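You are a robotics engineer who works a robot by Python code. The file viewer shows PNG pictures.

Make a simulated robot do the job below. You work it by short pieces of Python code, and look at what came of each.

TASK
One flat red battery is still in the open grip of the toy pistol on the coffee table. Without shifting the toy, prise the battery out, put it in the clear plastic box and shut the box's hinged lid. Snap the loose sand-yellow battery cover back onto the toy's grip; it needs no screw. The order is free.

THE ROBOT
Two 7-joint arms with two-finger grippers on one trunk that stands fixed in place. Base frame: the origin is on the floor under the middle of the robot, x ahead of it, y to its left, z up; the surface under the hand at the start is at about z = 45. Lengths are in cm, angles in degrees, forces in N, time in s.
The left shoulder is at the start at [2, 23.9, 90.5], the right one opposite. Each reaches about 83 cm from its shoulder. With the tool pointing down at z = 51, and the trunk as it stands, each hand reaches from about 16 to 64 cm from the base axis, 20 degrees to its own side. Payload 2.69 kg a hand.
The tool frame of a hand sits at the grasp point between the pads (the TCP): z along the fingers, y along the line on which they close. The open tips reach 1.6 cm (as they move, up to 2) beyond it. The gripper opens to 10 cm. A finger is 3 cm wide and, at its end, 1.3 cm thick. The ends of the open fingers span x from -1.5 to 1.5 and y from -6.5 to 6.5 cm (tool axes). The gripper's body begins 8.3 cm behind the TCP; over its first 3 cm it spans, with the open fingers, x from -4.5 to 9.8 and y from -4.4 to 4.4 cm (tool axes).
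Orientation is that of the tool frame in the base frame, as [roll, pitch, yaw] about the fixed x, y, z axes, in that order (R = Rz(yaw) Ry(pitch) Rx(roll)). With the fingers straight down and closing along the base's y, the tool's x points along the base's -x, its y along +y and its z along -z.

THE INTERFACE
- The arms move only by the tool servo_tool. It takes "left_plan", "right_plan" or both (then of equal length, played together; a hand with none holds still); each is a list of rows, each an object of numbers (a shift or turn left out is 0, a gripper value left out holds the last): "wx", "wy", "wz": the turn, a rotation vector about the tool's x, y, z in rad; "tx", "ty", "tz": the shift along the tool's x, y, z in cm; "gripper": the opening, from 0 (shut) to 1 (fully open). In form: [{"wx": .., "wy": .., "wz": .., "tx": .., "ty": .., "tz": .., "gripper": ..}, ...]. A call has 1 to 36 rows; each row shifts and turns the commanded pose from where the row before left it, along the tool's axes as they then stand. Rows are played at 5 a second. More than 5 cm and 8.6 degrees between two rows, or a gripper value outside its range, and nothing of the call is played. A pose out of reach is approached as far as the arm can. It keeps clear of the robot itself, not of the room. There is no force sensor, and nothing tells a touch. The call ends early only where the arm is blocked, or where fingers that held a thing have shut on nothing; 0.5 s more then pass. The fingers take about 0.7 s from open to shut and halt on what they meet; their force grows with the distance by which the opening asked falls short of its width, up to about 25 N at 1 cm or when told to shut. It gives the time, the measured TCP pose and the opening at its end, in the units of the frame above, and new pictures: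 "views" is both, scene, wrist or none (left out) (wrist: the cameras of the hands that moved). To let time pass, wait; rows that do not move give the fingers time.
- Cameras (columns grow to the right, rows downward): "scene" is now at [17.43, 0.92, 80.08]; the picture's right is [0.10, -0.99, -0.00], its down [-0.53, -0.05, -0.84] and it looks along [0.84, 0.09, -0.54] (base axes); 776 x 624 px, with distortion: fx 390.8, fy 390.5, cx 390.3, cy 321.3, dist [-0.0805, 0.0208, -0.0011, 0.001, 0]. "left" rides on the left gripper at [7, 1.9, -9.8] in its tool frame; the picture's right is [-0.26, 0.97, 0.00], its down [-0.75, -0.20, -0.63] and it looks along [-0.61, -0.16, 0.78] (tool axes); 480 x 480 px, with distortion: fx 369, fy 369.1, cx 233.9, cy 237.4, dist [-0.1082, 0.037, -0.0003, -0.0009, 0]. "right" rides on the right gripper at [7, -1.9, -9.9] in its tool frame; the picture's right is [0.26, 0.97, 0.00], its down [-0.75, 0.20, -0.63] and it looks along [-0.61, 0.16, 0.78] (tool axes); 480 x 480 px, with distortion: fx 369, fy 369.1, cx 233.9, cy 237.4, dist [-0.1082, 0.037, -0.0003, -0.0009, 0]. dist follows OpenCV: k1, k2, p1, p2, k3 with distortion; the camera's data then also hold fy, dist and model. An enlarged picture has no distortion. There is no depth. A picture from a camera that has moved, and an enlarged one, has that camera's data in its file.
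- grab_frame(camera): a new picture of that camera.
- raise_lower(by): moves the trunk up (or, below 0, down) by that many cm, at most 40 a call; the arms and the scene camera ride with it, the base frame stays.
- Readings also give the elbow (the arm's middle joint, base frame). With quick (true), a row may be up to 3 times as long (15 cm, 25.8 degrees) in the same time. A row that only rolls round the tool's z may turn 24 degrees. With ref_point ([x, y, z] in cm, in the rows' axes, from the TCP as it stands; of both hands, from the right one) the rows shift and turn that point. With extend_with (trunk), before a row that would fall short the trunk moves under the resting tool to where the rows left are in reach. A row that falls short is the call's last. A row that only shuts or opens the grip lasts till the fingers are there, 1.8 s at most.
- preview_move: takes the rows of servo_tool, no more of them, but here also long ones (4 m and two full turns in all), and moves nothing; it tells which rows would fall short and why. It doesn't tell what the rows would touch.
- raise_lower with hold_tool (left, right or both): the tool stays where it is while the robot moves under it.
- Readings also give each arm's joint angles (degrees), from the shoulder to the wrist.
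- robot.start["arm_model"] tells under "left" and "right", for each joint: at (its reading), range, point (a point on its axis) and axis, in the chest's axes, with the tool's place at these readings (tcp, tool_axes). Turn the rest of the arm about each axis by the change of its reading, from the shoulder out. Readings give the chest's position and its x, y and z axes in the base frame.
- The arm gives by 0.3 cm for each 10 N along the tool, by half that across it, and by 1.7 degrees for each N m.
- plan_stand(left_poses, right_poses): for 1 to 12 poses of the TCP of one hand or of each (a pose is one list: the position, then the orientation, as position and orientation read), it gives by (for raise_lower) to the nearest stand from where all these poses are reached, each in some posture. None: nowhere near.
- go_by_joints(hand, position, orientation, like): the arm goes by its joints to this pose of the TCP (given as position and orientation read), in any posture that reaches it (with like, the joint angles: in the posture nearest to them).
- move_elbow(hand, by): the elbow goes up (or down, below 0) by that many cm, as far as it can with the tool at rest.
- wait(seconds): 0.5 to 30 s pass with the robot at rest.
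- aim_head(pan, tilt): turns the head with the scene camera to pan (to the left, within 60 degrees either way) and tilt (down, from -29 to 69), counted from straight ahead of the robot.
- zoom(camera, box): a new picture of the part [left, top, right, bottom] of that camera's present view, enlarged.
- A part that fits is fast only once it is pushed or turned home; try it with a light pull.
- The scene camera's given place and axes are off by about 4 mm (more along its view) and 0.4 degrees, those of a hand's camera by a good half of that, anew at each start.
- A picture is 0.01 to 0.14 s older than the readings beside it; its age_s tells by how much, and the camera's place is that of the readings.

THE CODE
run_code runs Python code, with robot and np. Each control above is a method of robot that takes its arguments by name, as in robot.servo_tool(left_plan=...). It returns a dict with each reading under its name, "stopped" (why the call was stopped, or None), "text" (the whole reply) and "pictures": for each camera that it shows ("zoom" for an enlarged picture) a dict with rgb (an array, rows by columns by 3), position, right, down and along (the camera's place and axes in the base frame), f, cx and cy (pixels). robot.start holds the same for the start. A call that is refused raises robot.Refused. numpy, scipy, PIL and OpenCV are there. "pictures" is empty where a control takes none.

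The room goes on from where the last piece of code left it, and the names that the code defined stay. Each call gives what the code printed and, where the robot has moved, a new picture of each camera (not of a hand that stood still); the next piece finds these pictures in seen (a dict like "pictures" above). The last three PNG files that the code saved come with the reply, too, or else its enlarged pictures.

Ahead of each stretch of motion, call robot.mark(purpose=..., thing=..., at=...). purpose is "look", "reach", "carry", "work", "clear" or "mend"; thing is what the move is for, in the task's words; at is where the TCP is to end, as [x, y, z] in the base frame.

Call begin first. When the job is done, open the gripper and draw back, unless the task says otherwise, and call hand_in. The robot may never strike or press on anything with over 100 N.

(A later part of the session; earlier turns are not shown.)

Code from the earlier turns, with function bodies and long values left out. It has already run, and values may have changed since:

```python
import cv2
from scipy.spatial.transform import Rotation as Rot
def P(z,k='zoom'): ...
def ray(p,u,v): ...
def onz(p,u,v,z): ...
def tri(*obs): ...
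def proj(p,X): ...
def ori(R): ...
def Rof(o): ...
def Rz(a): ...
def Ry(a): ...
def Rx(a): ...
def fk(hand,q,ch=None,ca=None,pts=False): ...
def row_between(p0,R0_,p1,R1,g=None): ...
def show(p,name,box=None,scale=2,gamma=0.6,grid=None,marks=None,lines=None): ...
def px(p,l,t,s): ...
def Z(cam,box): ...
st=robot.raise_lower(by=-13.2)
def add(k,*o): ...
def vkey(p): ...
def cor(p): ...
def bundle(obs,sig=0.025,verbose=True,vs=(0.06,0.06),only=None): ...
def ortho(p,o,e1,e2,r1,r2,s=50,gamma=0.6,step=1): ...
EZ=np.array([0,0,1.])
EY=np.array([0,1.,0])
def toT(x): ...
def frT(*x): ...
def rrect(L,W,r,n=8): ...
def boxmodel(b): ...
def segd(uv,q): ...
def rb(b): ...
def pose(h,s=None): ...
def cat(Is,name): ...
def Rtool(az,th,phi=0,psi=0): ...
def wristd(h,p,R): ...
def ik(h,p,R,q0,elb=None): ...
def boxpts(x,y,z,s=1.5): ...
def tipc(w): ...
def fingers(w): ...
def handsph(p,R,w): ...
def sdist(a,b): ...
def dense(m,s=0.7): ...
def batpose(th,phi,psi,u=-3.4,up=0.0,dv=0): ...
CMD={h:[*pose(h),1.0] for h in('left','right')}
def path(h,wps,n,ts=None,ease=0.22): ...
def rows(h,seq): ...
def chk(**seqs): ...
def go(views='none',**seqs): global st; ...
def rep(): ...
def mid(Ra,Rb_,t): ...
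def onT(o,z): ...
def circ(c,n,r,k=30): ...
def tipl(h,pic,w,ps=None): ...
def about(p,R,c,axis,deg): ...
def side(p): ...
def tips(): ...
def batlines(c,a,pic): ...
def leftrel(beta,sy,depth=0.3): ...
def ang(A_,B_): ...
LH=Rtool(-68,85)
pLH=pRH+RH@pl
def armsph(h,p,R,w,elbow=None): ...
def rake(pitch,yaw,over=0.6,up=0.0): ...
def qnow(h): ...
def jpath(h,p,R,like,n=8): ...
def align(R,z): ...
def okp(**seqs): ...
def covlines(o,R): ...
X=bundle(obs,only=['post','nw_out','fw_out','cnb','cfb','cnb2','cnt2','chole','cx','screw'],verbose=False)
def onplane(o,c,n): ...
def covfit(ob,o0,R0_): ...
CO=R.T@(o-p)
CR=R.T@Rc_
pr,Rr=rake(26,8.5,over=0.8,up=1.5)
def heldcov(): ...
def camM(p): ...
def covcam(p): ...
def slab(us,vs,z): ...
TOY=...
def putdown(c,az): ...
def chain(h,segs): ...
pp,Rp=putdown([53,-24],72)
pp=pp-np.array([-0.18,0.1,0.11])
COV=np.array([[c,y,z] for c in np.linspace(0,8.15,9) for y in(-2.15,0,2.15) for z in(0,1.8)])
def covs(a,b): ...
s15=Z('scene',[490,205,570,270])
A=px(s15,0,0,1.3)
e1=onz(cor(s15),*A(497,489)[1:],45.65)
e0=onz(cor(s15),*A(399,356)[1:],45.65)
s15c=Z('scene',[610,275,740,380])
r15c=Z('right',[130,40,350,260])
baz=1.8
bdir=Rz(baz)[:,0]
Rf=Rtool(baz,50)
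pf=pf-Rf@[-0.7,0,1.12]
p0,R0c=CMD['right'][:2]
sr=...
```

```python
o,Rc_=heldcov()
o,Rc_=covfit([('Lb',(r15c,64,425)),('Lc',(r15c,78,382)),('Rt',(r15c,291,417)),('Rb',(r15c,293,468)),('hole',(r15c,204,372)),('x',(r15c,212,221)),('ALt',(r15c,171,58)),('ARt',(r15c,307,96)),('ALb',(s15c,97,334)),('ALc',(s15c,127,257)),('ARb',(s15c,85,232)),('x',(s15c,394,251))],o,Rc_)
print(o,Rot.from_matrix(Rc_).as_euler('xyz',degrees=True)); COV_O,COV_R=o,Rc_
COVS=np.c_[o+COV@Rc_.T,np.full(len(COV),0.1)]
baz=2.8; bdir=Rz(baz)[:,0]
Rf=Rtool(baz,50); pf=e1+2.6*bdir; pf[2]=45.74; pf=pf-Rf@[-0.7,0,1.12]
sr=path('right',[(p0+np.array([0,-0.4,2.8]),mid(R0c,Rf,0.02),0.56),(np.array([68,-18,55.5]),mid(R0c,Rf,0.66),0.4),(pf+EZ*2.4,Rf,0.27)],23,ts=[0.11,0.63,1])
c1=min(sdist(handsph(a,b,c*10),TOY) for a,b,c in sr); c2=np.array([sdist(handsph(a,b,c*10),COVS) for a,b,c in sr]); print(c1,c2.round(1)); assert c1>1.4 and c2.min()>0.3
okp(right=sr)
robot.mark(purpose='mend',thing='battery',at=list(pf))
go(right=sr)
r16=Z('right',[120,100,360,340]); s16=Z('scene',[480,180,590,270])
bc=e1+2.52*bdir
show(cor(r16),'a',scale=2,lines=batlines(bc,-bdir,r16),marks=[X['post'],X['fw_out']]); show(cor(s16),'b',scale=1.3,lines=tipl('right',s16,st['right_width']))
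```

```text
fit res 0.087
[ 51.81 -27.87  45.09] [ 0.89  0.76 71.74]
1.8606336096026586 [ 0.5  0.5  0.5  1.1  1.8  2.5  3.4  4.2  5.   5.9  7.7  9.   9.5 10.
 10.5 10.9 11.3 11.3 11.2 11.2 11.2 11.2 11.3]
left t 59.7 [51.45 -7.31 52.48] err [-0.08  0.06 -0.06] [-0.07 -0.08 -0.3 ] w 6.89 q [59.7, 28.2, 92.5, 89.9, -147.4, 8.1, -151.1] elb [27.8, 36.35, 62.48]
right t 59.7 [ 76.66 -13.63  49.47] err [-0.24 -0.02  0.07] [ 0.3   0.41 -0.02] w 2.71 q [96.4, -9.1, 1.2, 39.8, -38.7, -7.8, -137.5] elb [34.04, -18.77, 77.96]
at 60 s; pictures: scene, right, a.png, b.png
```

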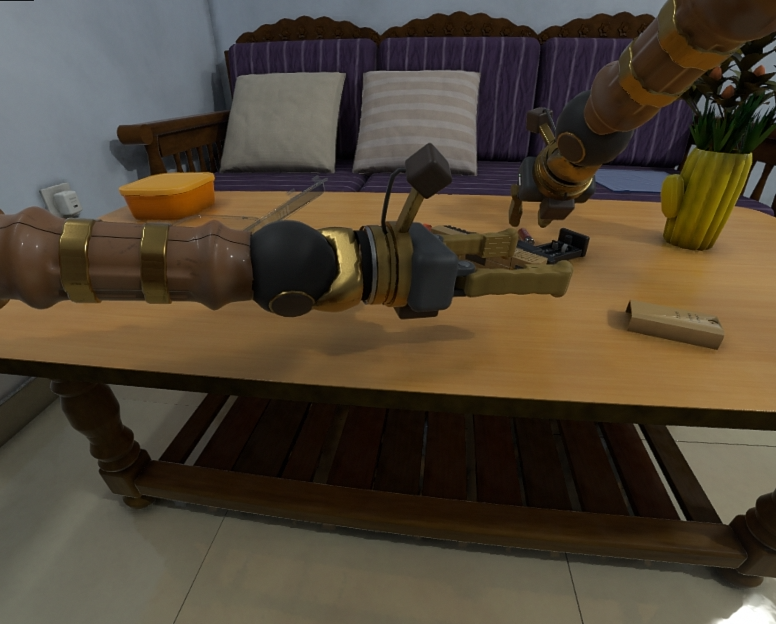

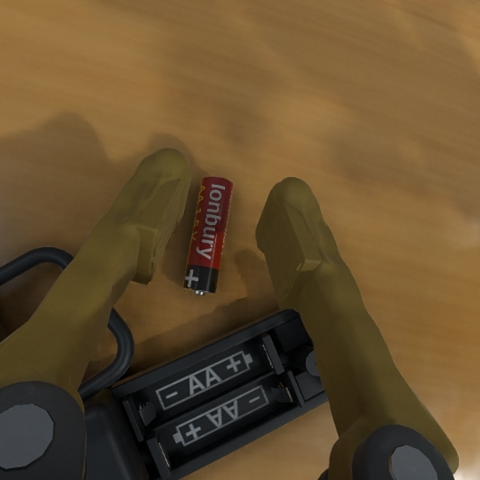

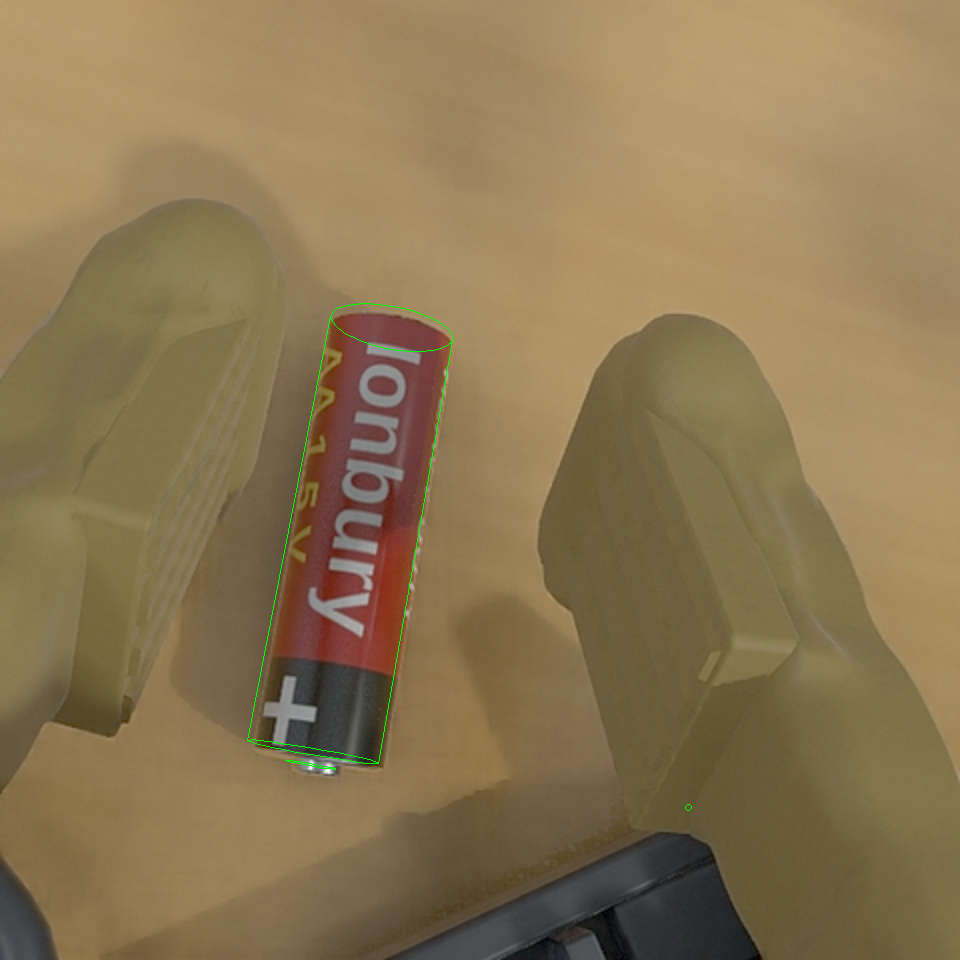

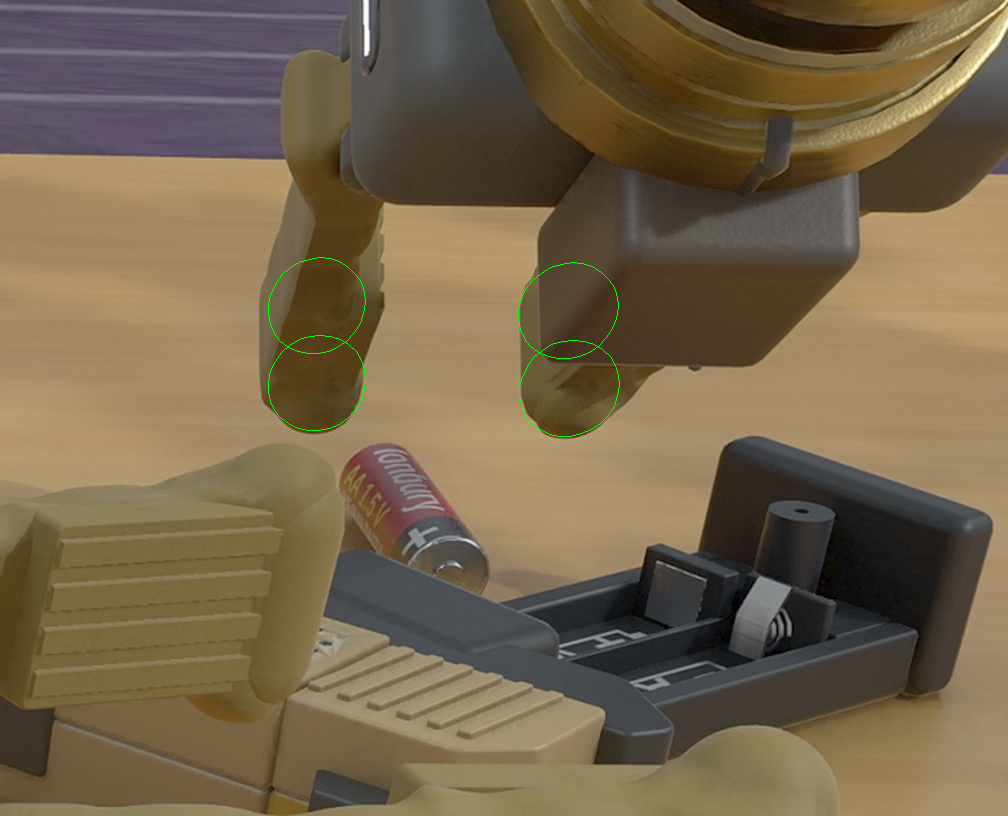

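```python
r16t=Z('right',[100,280,330,480])
pf2=pf-0.19*EZ-0.02*EY; Rf2=Rz(0.4)@Rx(-0.3)@Rf
print(wristd('right',pf2,Rf2),sdist(handsph(pf2,Rf2,2.2),TOY))
sr=path('right',[(pf2,Rf2,0.2)],7)+[(pf2,Rf2,0.2)]
okp(right=sr); go(right=sr)
go(right=[(pf2,Rf2,0.085),(pf2,Rf2,0.085)])
r17=Z('right',[120,100,360,340]); s17=Z('scene',[480,180,590,270])
show(r17,'a',scale=2); show(s17,'b',scale=1.3)
```

```text
62.672081706281986 0.5525528155905038
left t 61.4 [51.44 -7.32 52.49] err [-0.09  0.05 -0.05] [-0.07 -0.09 -0.3 ] w 6.89 q [59.7, 28.2, 92.5, 89.9, -147.4, 8.1, -151.1] elb [27.8, 36.35, 62.48]
right t 61.4 [ 76.78 -13.63  47.01] err [-0.12  0.    0.2 ] [0.02 0.29 0.09] w 2.11 q [91.4, -8.7, 2.0, 34.3, -39.6, -8.5, -138.8] elb [33.84, -18.79, 74.94]
left t 62.2 [51.43 -7.31 52.49] err [-0.1   0.06 -0.05] [-0.07 -0.09 -0.3 ] w 6.89 q [59.7, 28.2, 92.5, 89.9, -147.4, 8.1, -151.1] elb [27.8, 36.35, 62.48]
right t 62.2 [ 76.68 -13.49  47.15] err [-0.22  0.14  0.34] [0.27 0.5  0.2 ] w 1.4 q [91.0, -8.5, 2.7, 33.4, -39.6, -9.1, -139.4] elb [33.86, -18.84, 74.8]
at 62 s; pictures: scene, right, a.png, b.png
```

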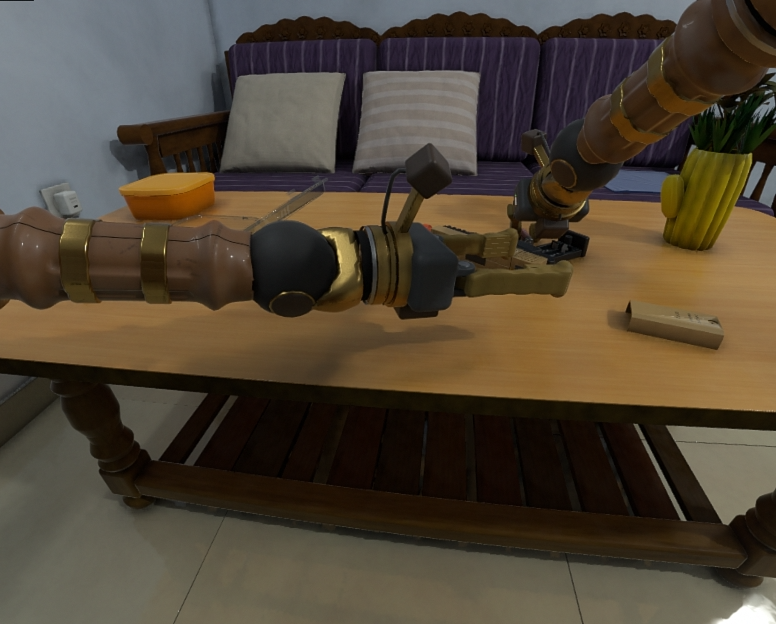

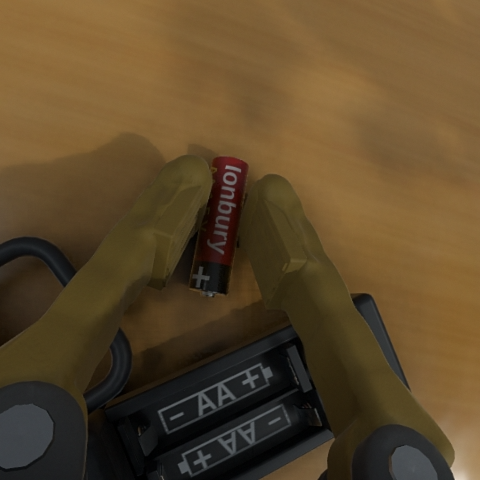

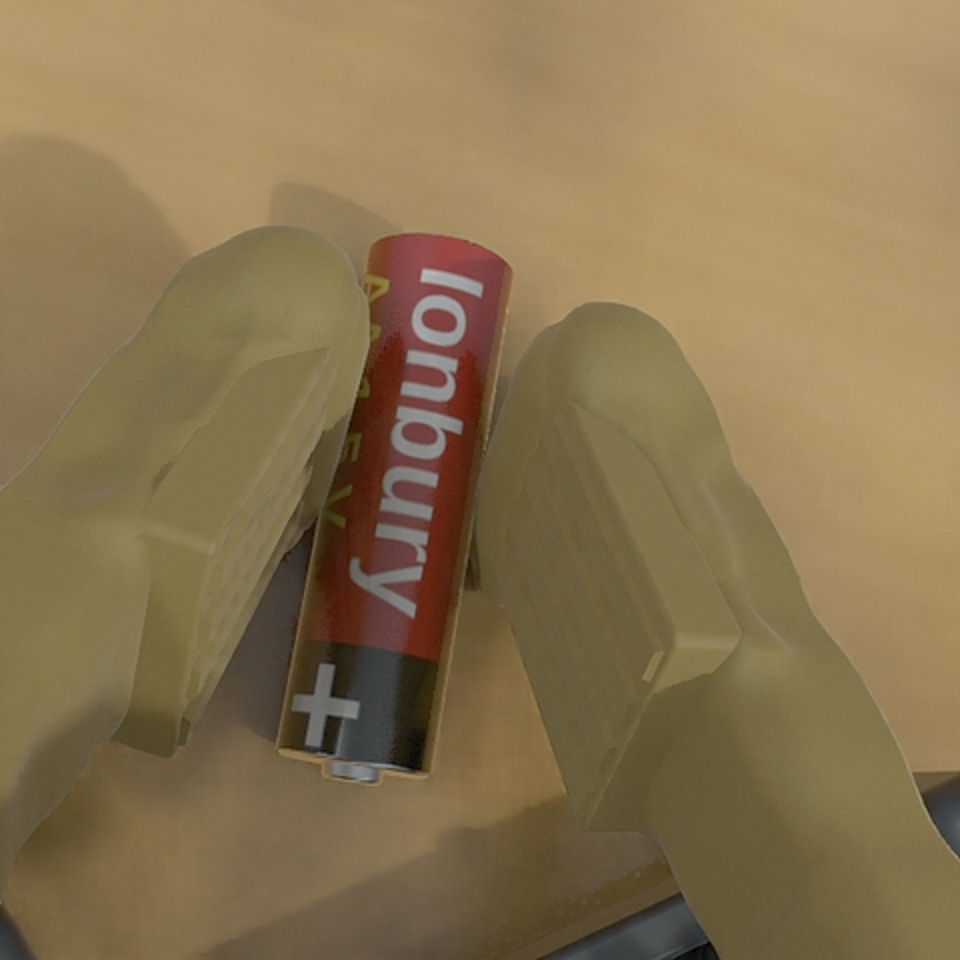

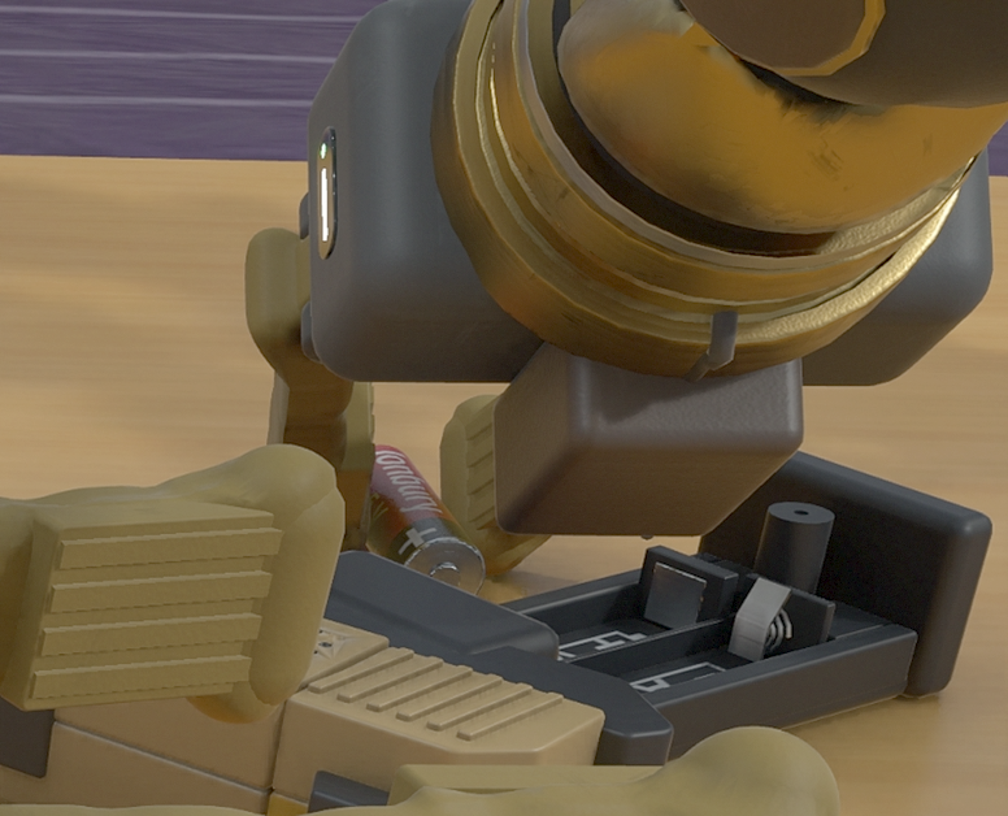

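```python
robot.mark(purpose='carry',thing='battery',at=[53,-12,52])
go(right=path('right',[(pf2+1.5*EZ,Rf2)],5))
r18=Z('right',[120,100,360,340]); s18=Z('scene',[480,180,590,270])
show(r18,'a',scale=2); show(s18,'b',scale=1.3)
def shift(pa,pb_,box):
    l,t,r,b=box; g=lambda p:cv2.cvtColor(p['rgb'],cv2.COLOR_RGB2GRAY).astype(np.float32)
    w=np.eye(2,3,dtype=np.float32); w[:,2]=[l,t]
    cc,w=cv2.findTransformECC(g(pa)[t:b,l:r],g(pb_),w,cv2.MOTION_TRANSLATION); return w[:,2]-[l,t],round(cc,2)
print(shift(r17,r18,[205,128,245,190]),shift(r17,r18,[145,325,200,380]))
```

```text
left t 63.9 [51.45 -7.32 52.47] err [-0.08  0.05 -0.07] [-0.07 -0.09 -0.1 ] w 6.89 q [59.7, 28.2, 92.5, 89.9, -147.4, 8.1, -151.1] elb [27.8, 36.35, 62.48]
right t 63.9 [ 76.74 -13.62  48.47] err [-0.16  0.01  0.16] [0.21 0.5  0.12] w 1.4 q [94.4, -8.9, 1.4, 37.8, -39.4, -8.0, -137.9] elb [34.02, -18.6, 76.84]
(array([ 0.09, -0.  ]), 1.0) (array([0.13, 0.03]), 0.98)
at 64 s; pictures: scene, right, a.png, b.png
```

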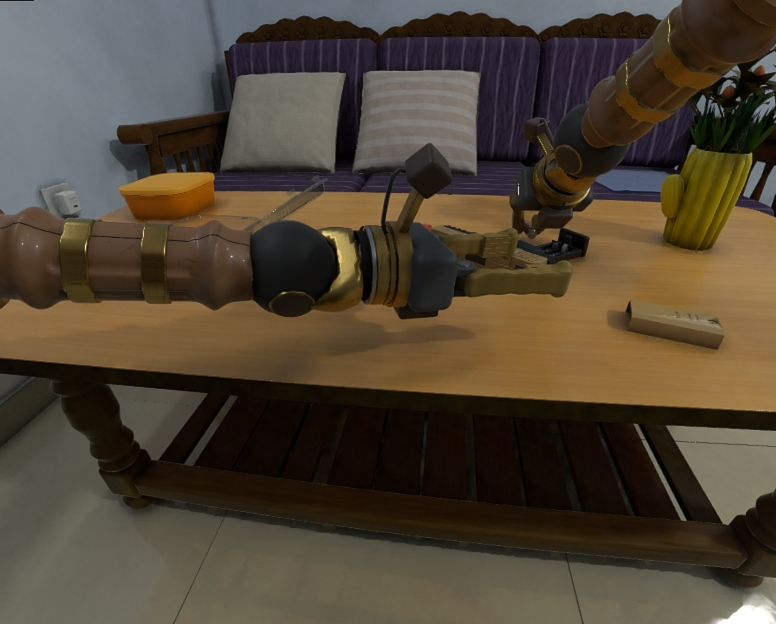

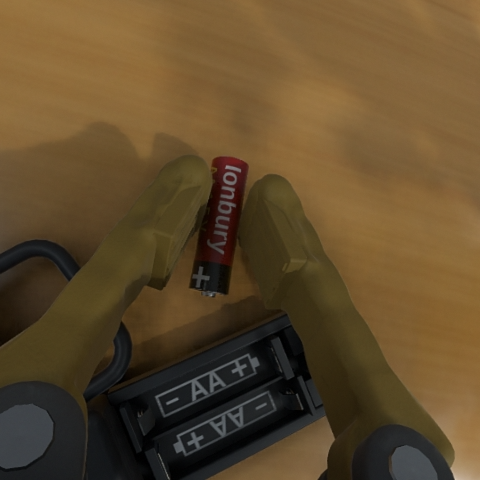

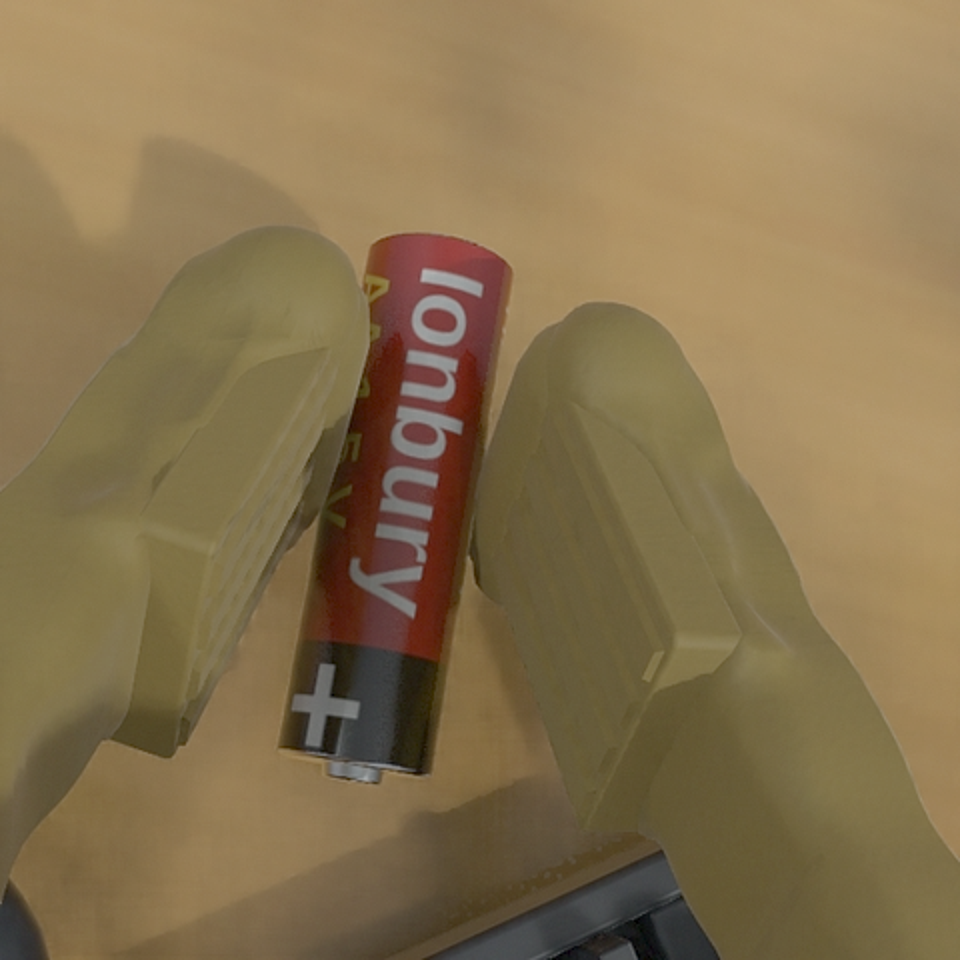

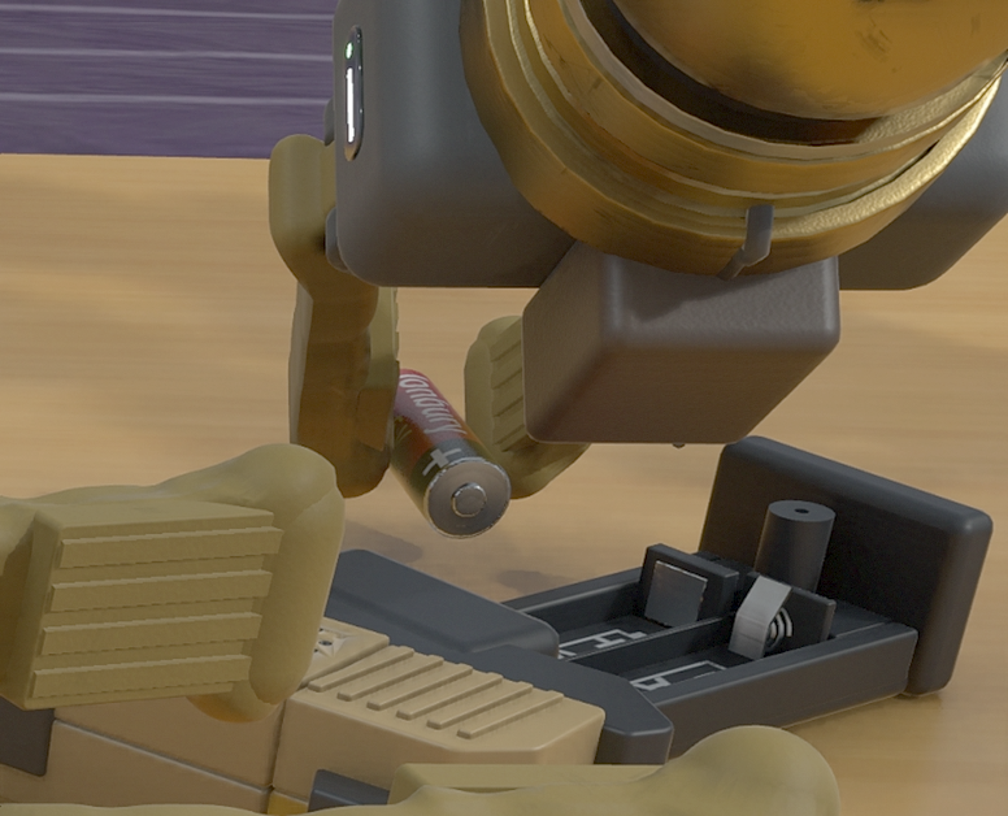

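```python
A=px(r18,0,0,2);B=px(s18,0,0,1.3)
e1,_=tri((cor(r18),)+A(355,776)[1:],(cor(s18),)+B(469,500)[1:]); e0=onz(cor(r18),*A(441,257)[1:],e1[2]); print(e1,_,e0,np.linalg.norm(e1-e0))
ba=(e0-e1)/np.linalg.norm(e0-e1); bc=(e0+e1)/2
p,R=pose('right'); BC=R.T@(bc-p); BA=R.T@ba; print(BC,BA)
BW=-(EZ-BA*BA[2]); BW/=np.linalg.norm(BW); BV=np.cross(BW,BA)
for beta in(-40,-50,-55,-60,-65):
    for xo in(0,0.3,0.5):
        pl,Rl=leftrel(beta,-1); print(beta,xo,[round(sdist(handsph(np.zeros(3),np.eye(3),1.4),handsph(pl-xo*Rl[:,0],Rl,w)),2) for w in(5,6.8)],end=' | ')
    RH=LH@Rl.T; print(RH[:,2],RH[:,0])
pl,Rl=leftrel(-55,-1); pl=pl-0.2*Rl[:,0]
RH=LH@Rl.T; pRH=pLH-RH@pl; HC=pRH+RH@BC; print(pRH,HC)
p0=CMD['right'][0]
sr=path('right',[(p0+np.array([-1.5,-0.1,3.0]),mid(Rf2,RH,0.03)),(np.array([62,-14.5,54.]),mid(Rf2,RH,0.55)),(pRH,RH)],21,ts=[0.14,0.6,1])
chk(right=sr); print(np.array([sdist(handsph(a,b,1.4),TOY) for a,b,c in sr]).round(1))
```

```text
[ 74.4  -13.79  47.09] [0.08, 0.08] [ 79.41 -13.52  47.09] 5.019456244902315
[-0.94  0.04  1.02] [0.65 0.   0.76]
-40 0 [0.81, 1.37] | -40 0.3 [1.06, 1.59] | -40 0.5 [1.08, 1.73] | [ 0.51  0.78 -0.37] [ 0.83 -0.33  0.44]
-50 0 [0.83, 1.37] | -50 0.3 [0.99, 1.59] | -50 0.5 [1.05, 1.7] | [ 0.53  0.71 -0.46] [ 0.8  -0.25  0.54]
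-55 0 [0.79, 1.31] | -55 0.3 [0.95, 1.53] | -55 0.5 [1.04, 1.68] | [ 0.55  0.67 -0.5 ] [ 0.78 -0.21  0.59]
-60 0 [0.75, 1.26] | -60 0.3 [0.91, 1.48] | -60 0.5 [1.03, 1.63] | [ 0.57  0.63 -0.53] [ 0.76 -0.16  0.63]
-65 0 [0.69, 1.21] | -65 0.3 [0.88, 1.42] | -65 0.5 [0.99, 1.58] | [ 0.58  0.59 -0.56] [ 0.74 -0.1   0.66]
[ 53.17 -11.84  53.49] [ 53.   -10.99  52.4 ]
right 21 max step 2.1 3.77 wrist 62.19
every row is in reach
arm-arm [7.2 7.5 8.  8.  7.6 7.1 6.8 6.4 6.  6.3 7.  6.6 5.9 5.  4.  3.3 2.8 2.6
 2.6 2.5 2.4]
right box [24.1 24.1 24.2 24.4 24.5 24.7 25.1 25.7 26.2 26.1 26.  26.1 26.1 26.
 25.8 25.5 25.2 24.9 24.7 24.6 24.6] low 46.43
[1.9 2.  2.3 2.7 2.9 3.2 3.7 3.6 3.8 3.8 3.4 3.7 4.  4.4 4.7 5.2 5.7 6.1
 6.5 6.7 6.8]
at 64 s; pictures: scene
```

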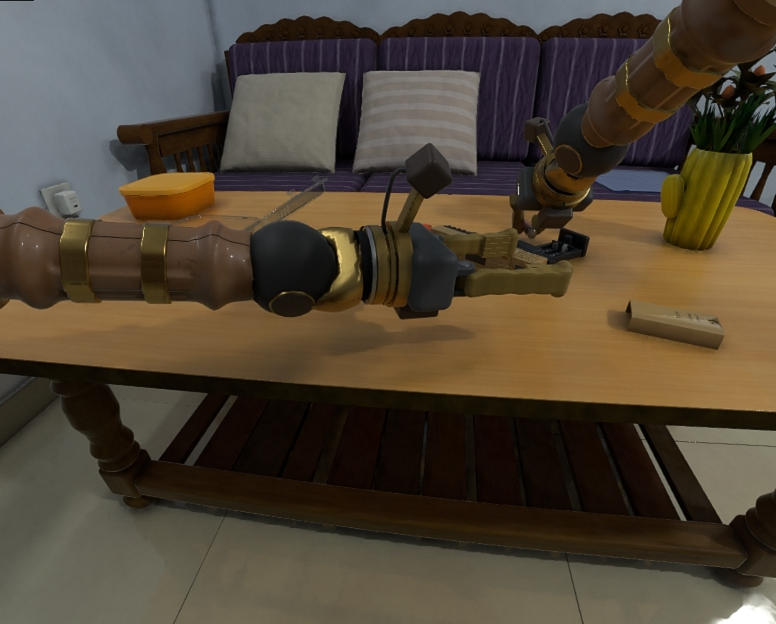

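```python
robot.mark(purpose='carry',thing='battery',at=list(pRH))
go(right=sr)
r19=Z('right',[120,100,360,340]); l19=Z('left',[90,60,390,360]); u,v=proj(cor(dict(seen['scene'],cam='scene')),HC)[0]; s19=Z('scene',[u-80,v-60,u+60,v+50])
show(s19,'a',scale=1.3); show(r19,'b',scale=2); show(l19,'c',scale=2)
print(shift(r17,r19,[205,128,245,190]),shift(r17,r19,[145,325,200,380]))
```

```text
left t 69.4 [51.45 -7.32 52.47] err [-0.08  0.05 -0.07] [-0.07 -0.09 -0.1 ] w 6.89 q [59.7, 28.1, 92.5, 89.8, -147.5, 8.2, -151.1] elb [27.94, 36.28, 62.44]
right t 69.4 [ 52.84 -11.71  53.59] err [-0.33  0.13  0.1 ] [-0.17 -0.28 -0.15] w 1.4 q [121.0, 22.4, 15.5, 109.8, -62.9, 33.7, -135.2] elb [29.13, -35.48, 90.56]
(array([0.21, 0.1 ]), 0.99) (array([-0.23,  0.07]), 0.76)
at 69 s; pictures: scene, right, a.png, b.png, c.png
```

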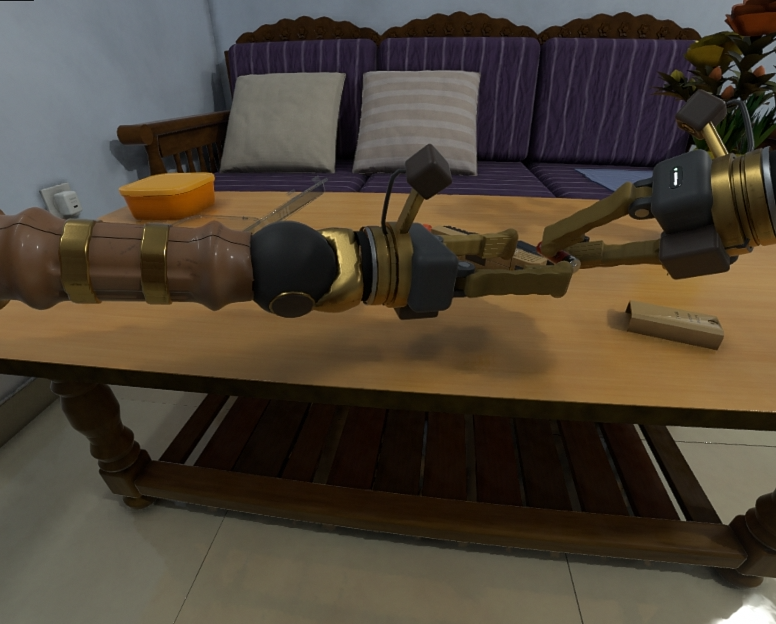

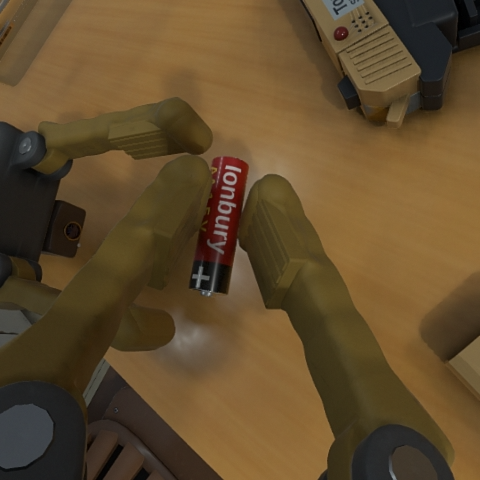

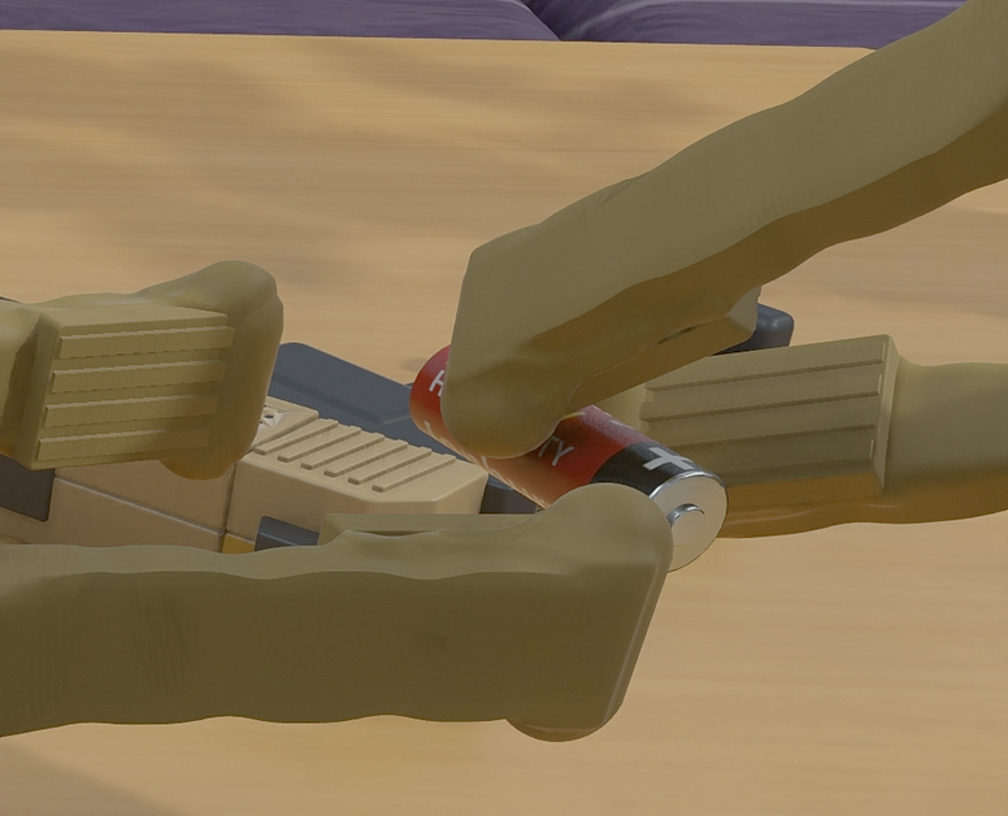

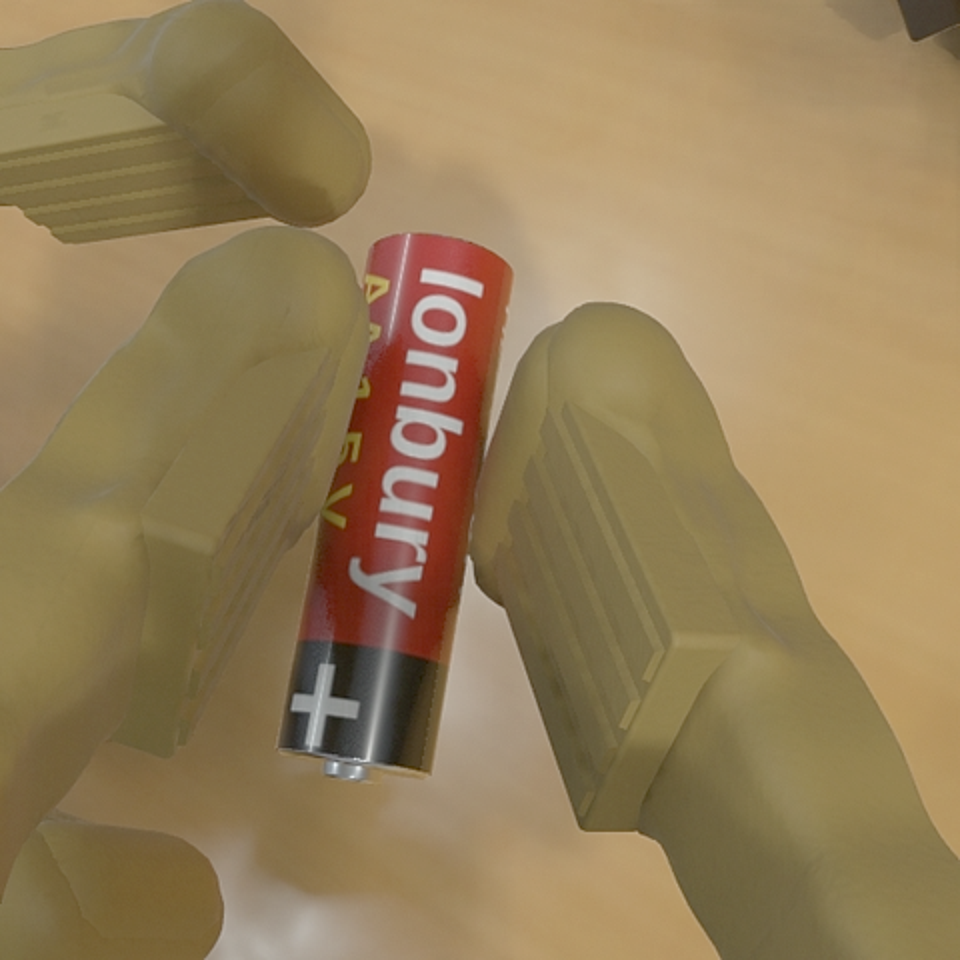

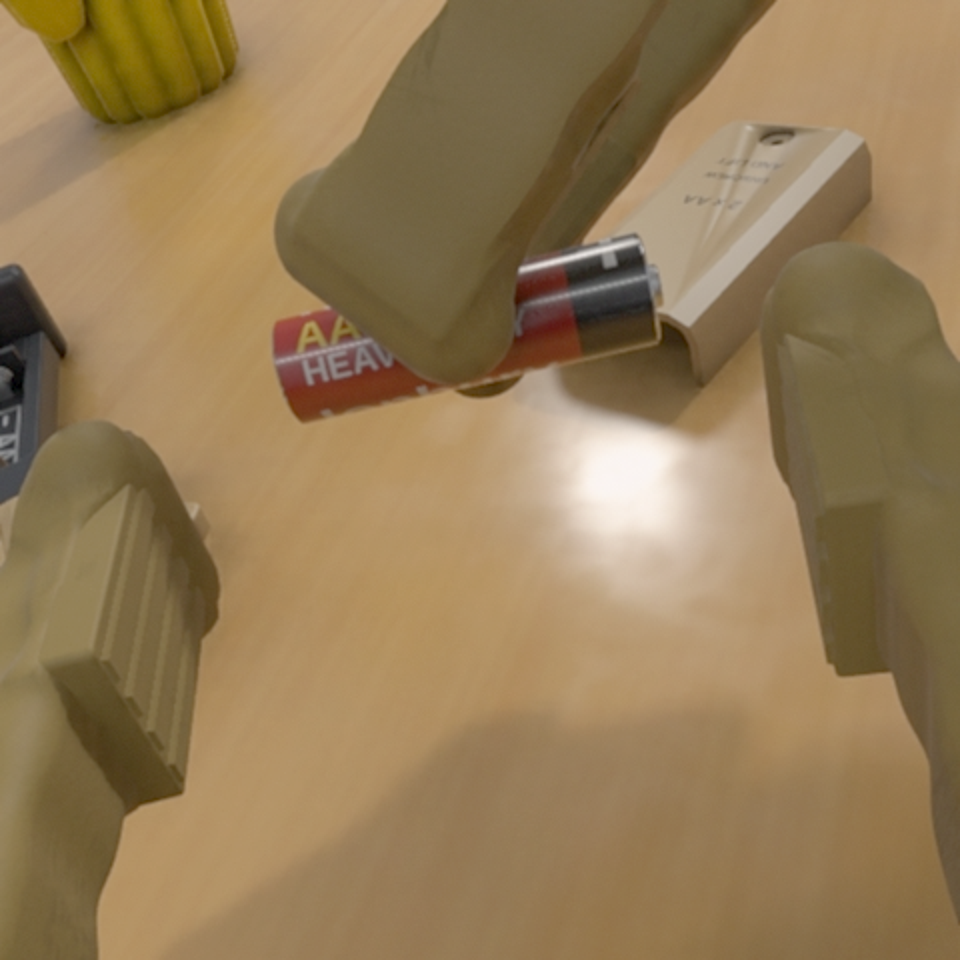

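```python
A=px(r19,0,0,2);B=px(s19,0,0,1.3);C=px(l19,0,0,2)
def ctri(*o): return tri(*[(cor(a),b,c) for a,b,c in o])
e1,r1=ctri(A(352,777),B(690,524),C(659,285)); e0,r0=ctri(A(441,257),B(447,391),C(287,371)); print(e1,r1,e0,r0,np.linalg.norm(e1-e0))
p,R=pose('left'); print(R.T@(e1-p),R.T@(e0-p))
show(cor(l19),'a',scale=1.6,lines=tipl('left',l19,6.89),marks=[e0,e1]); show(cor(s19),'b',scale=1.2,lines=tipl('left',s19,6.89),marks=[e0,e1]); show(cor(r19),'c',scale=1.6,lines=tipl('left',r19,6.89),marks=[e0,e1])
```

```text
[ 50.48 -11.84  52.49] [0.05, 0.09, 0.06] [55.12 -9.89 52.48] [0.02, 0.05, 0.04] 5.035766360977853
[0.35 2.59 3.82] [ 0.33 -2.44  3.74]
at 69 s; pictures: a.png, b.png, c.png
```

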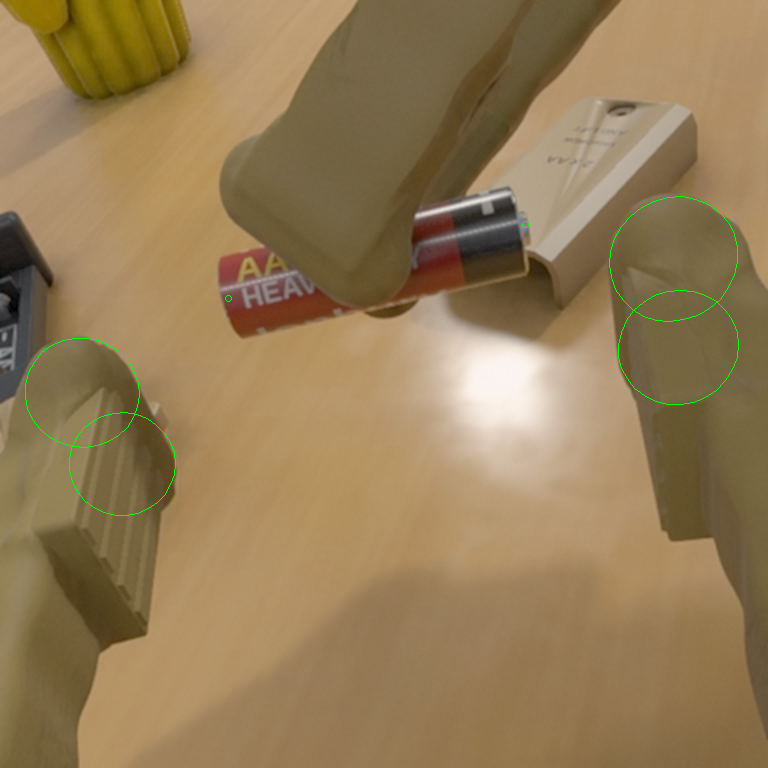

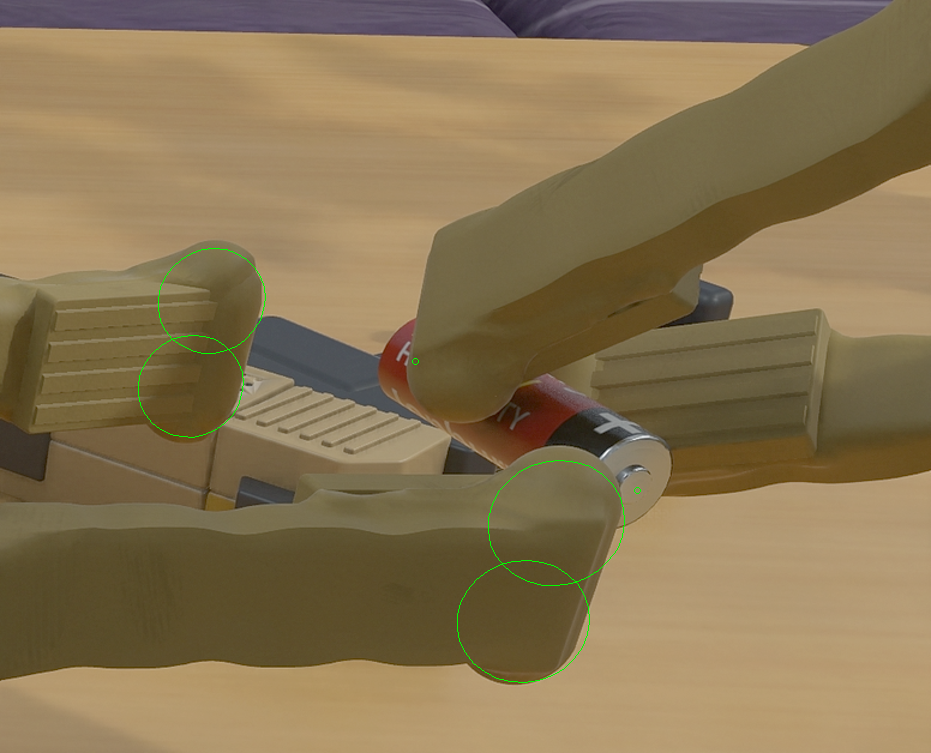

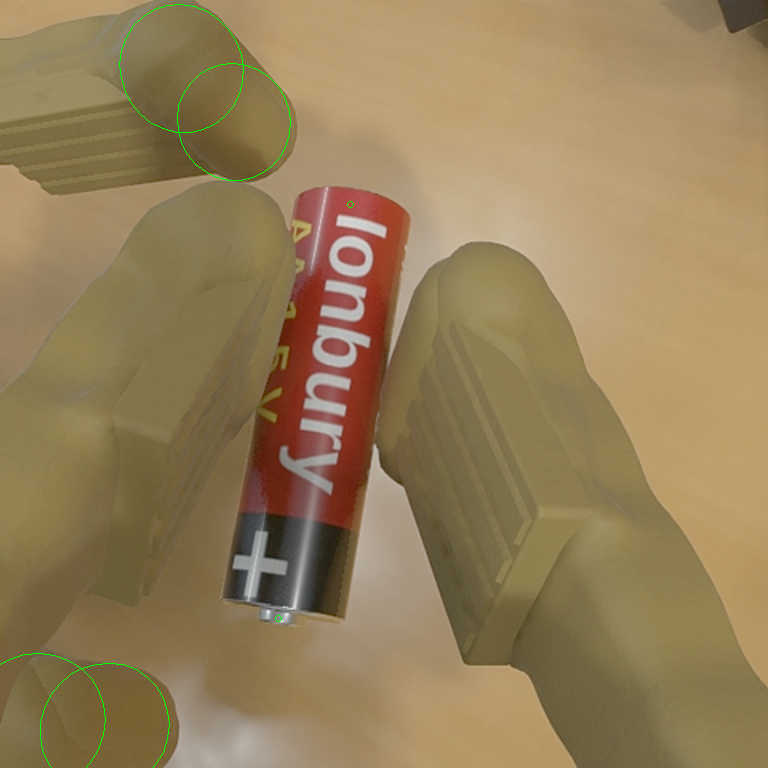

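```python
p0,R0c=CMD['left'][:2]; pt=p0+R0c@[0.25,0.075,2.98]
sl=path('left',[(pt,R0c,0.58)],7)+[(pt,R0c,0.58),(pt,R0c,0.5),(pt,R0c,0.43),(pt,R0c,0.43)]
okp(left=sl)
robot.mark(purpose='reach',thing='battery',at=list(pt))
go(left=sl)
r20=Z('right',[100,80,380,360]); l20=Z('left',[110,90,370,350])
show(r20,'a',scale=2); show(l20,'b',scale=2)
```

```text
left t 72.1 [ 52.4  -10.08  52.6 ] err [-0.19  0.09  0.07] [-0.01  0.02  0.  ] w 5.03 q [60.4, 23.0, 92.5, 84.9, -147.0, 7.7, -151.1] elb [28.95, 33.77, 62.21]
right t 72.1 [ 53.03 -11.59  53.65] err [-0.14  0.25  0.16] [ 0.12 -0.15 -0.08] w 1.4 q [120.9, 22.3, 15.6, 109.6, -62.9, 33.7, -135.1] elb [29.41, -35.45, 90.21]
at 72 s; pictures: scene, left, a.png, b.png
```

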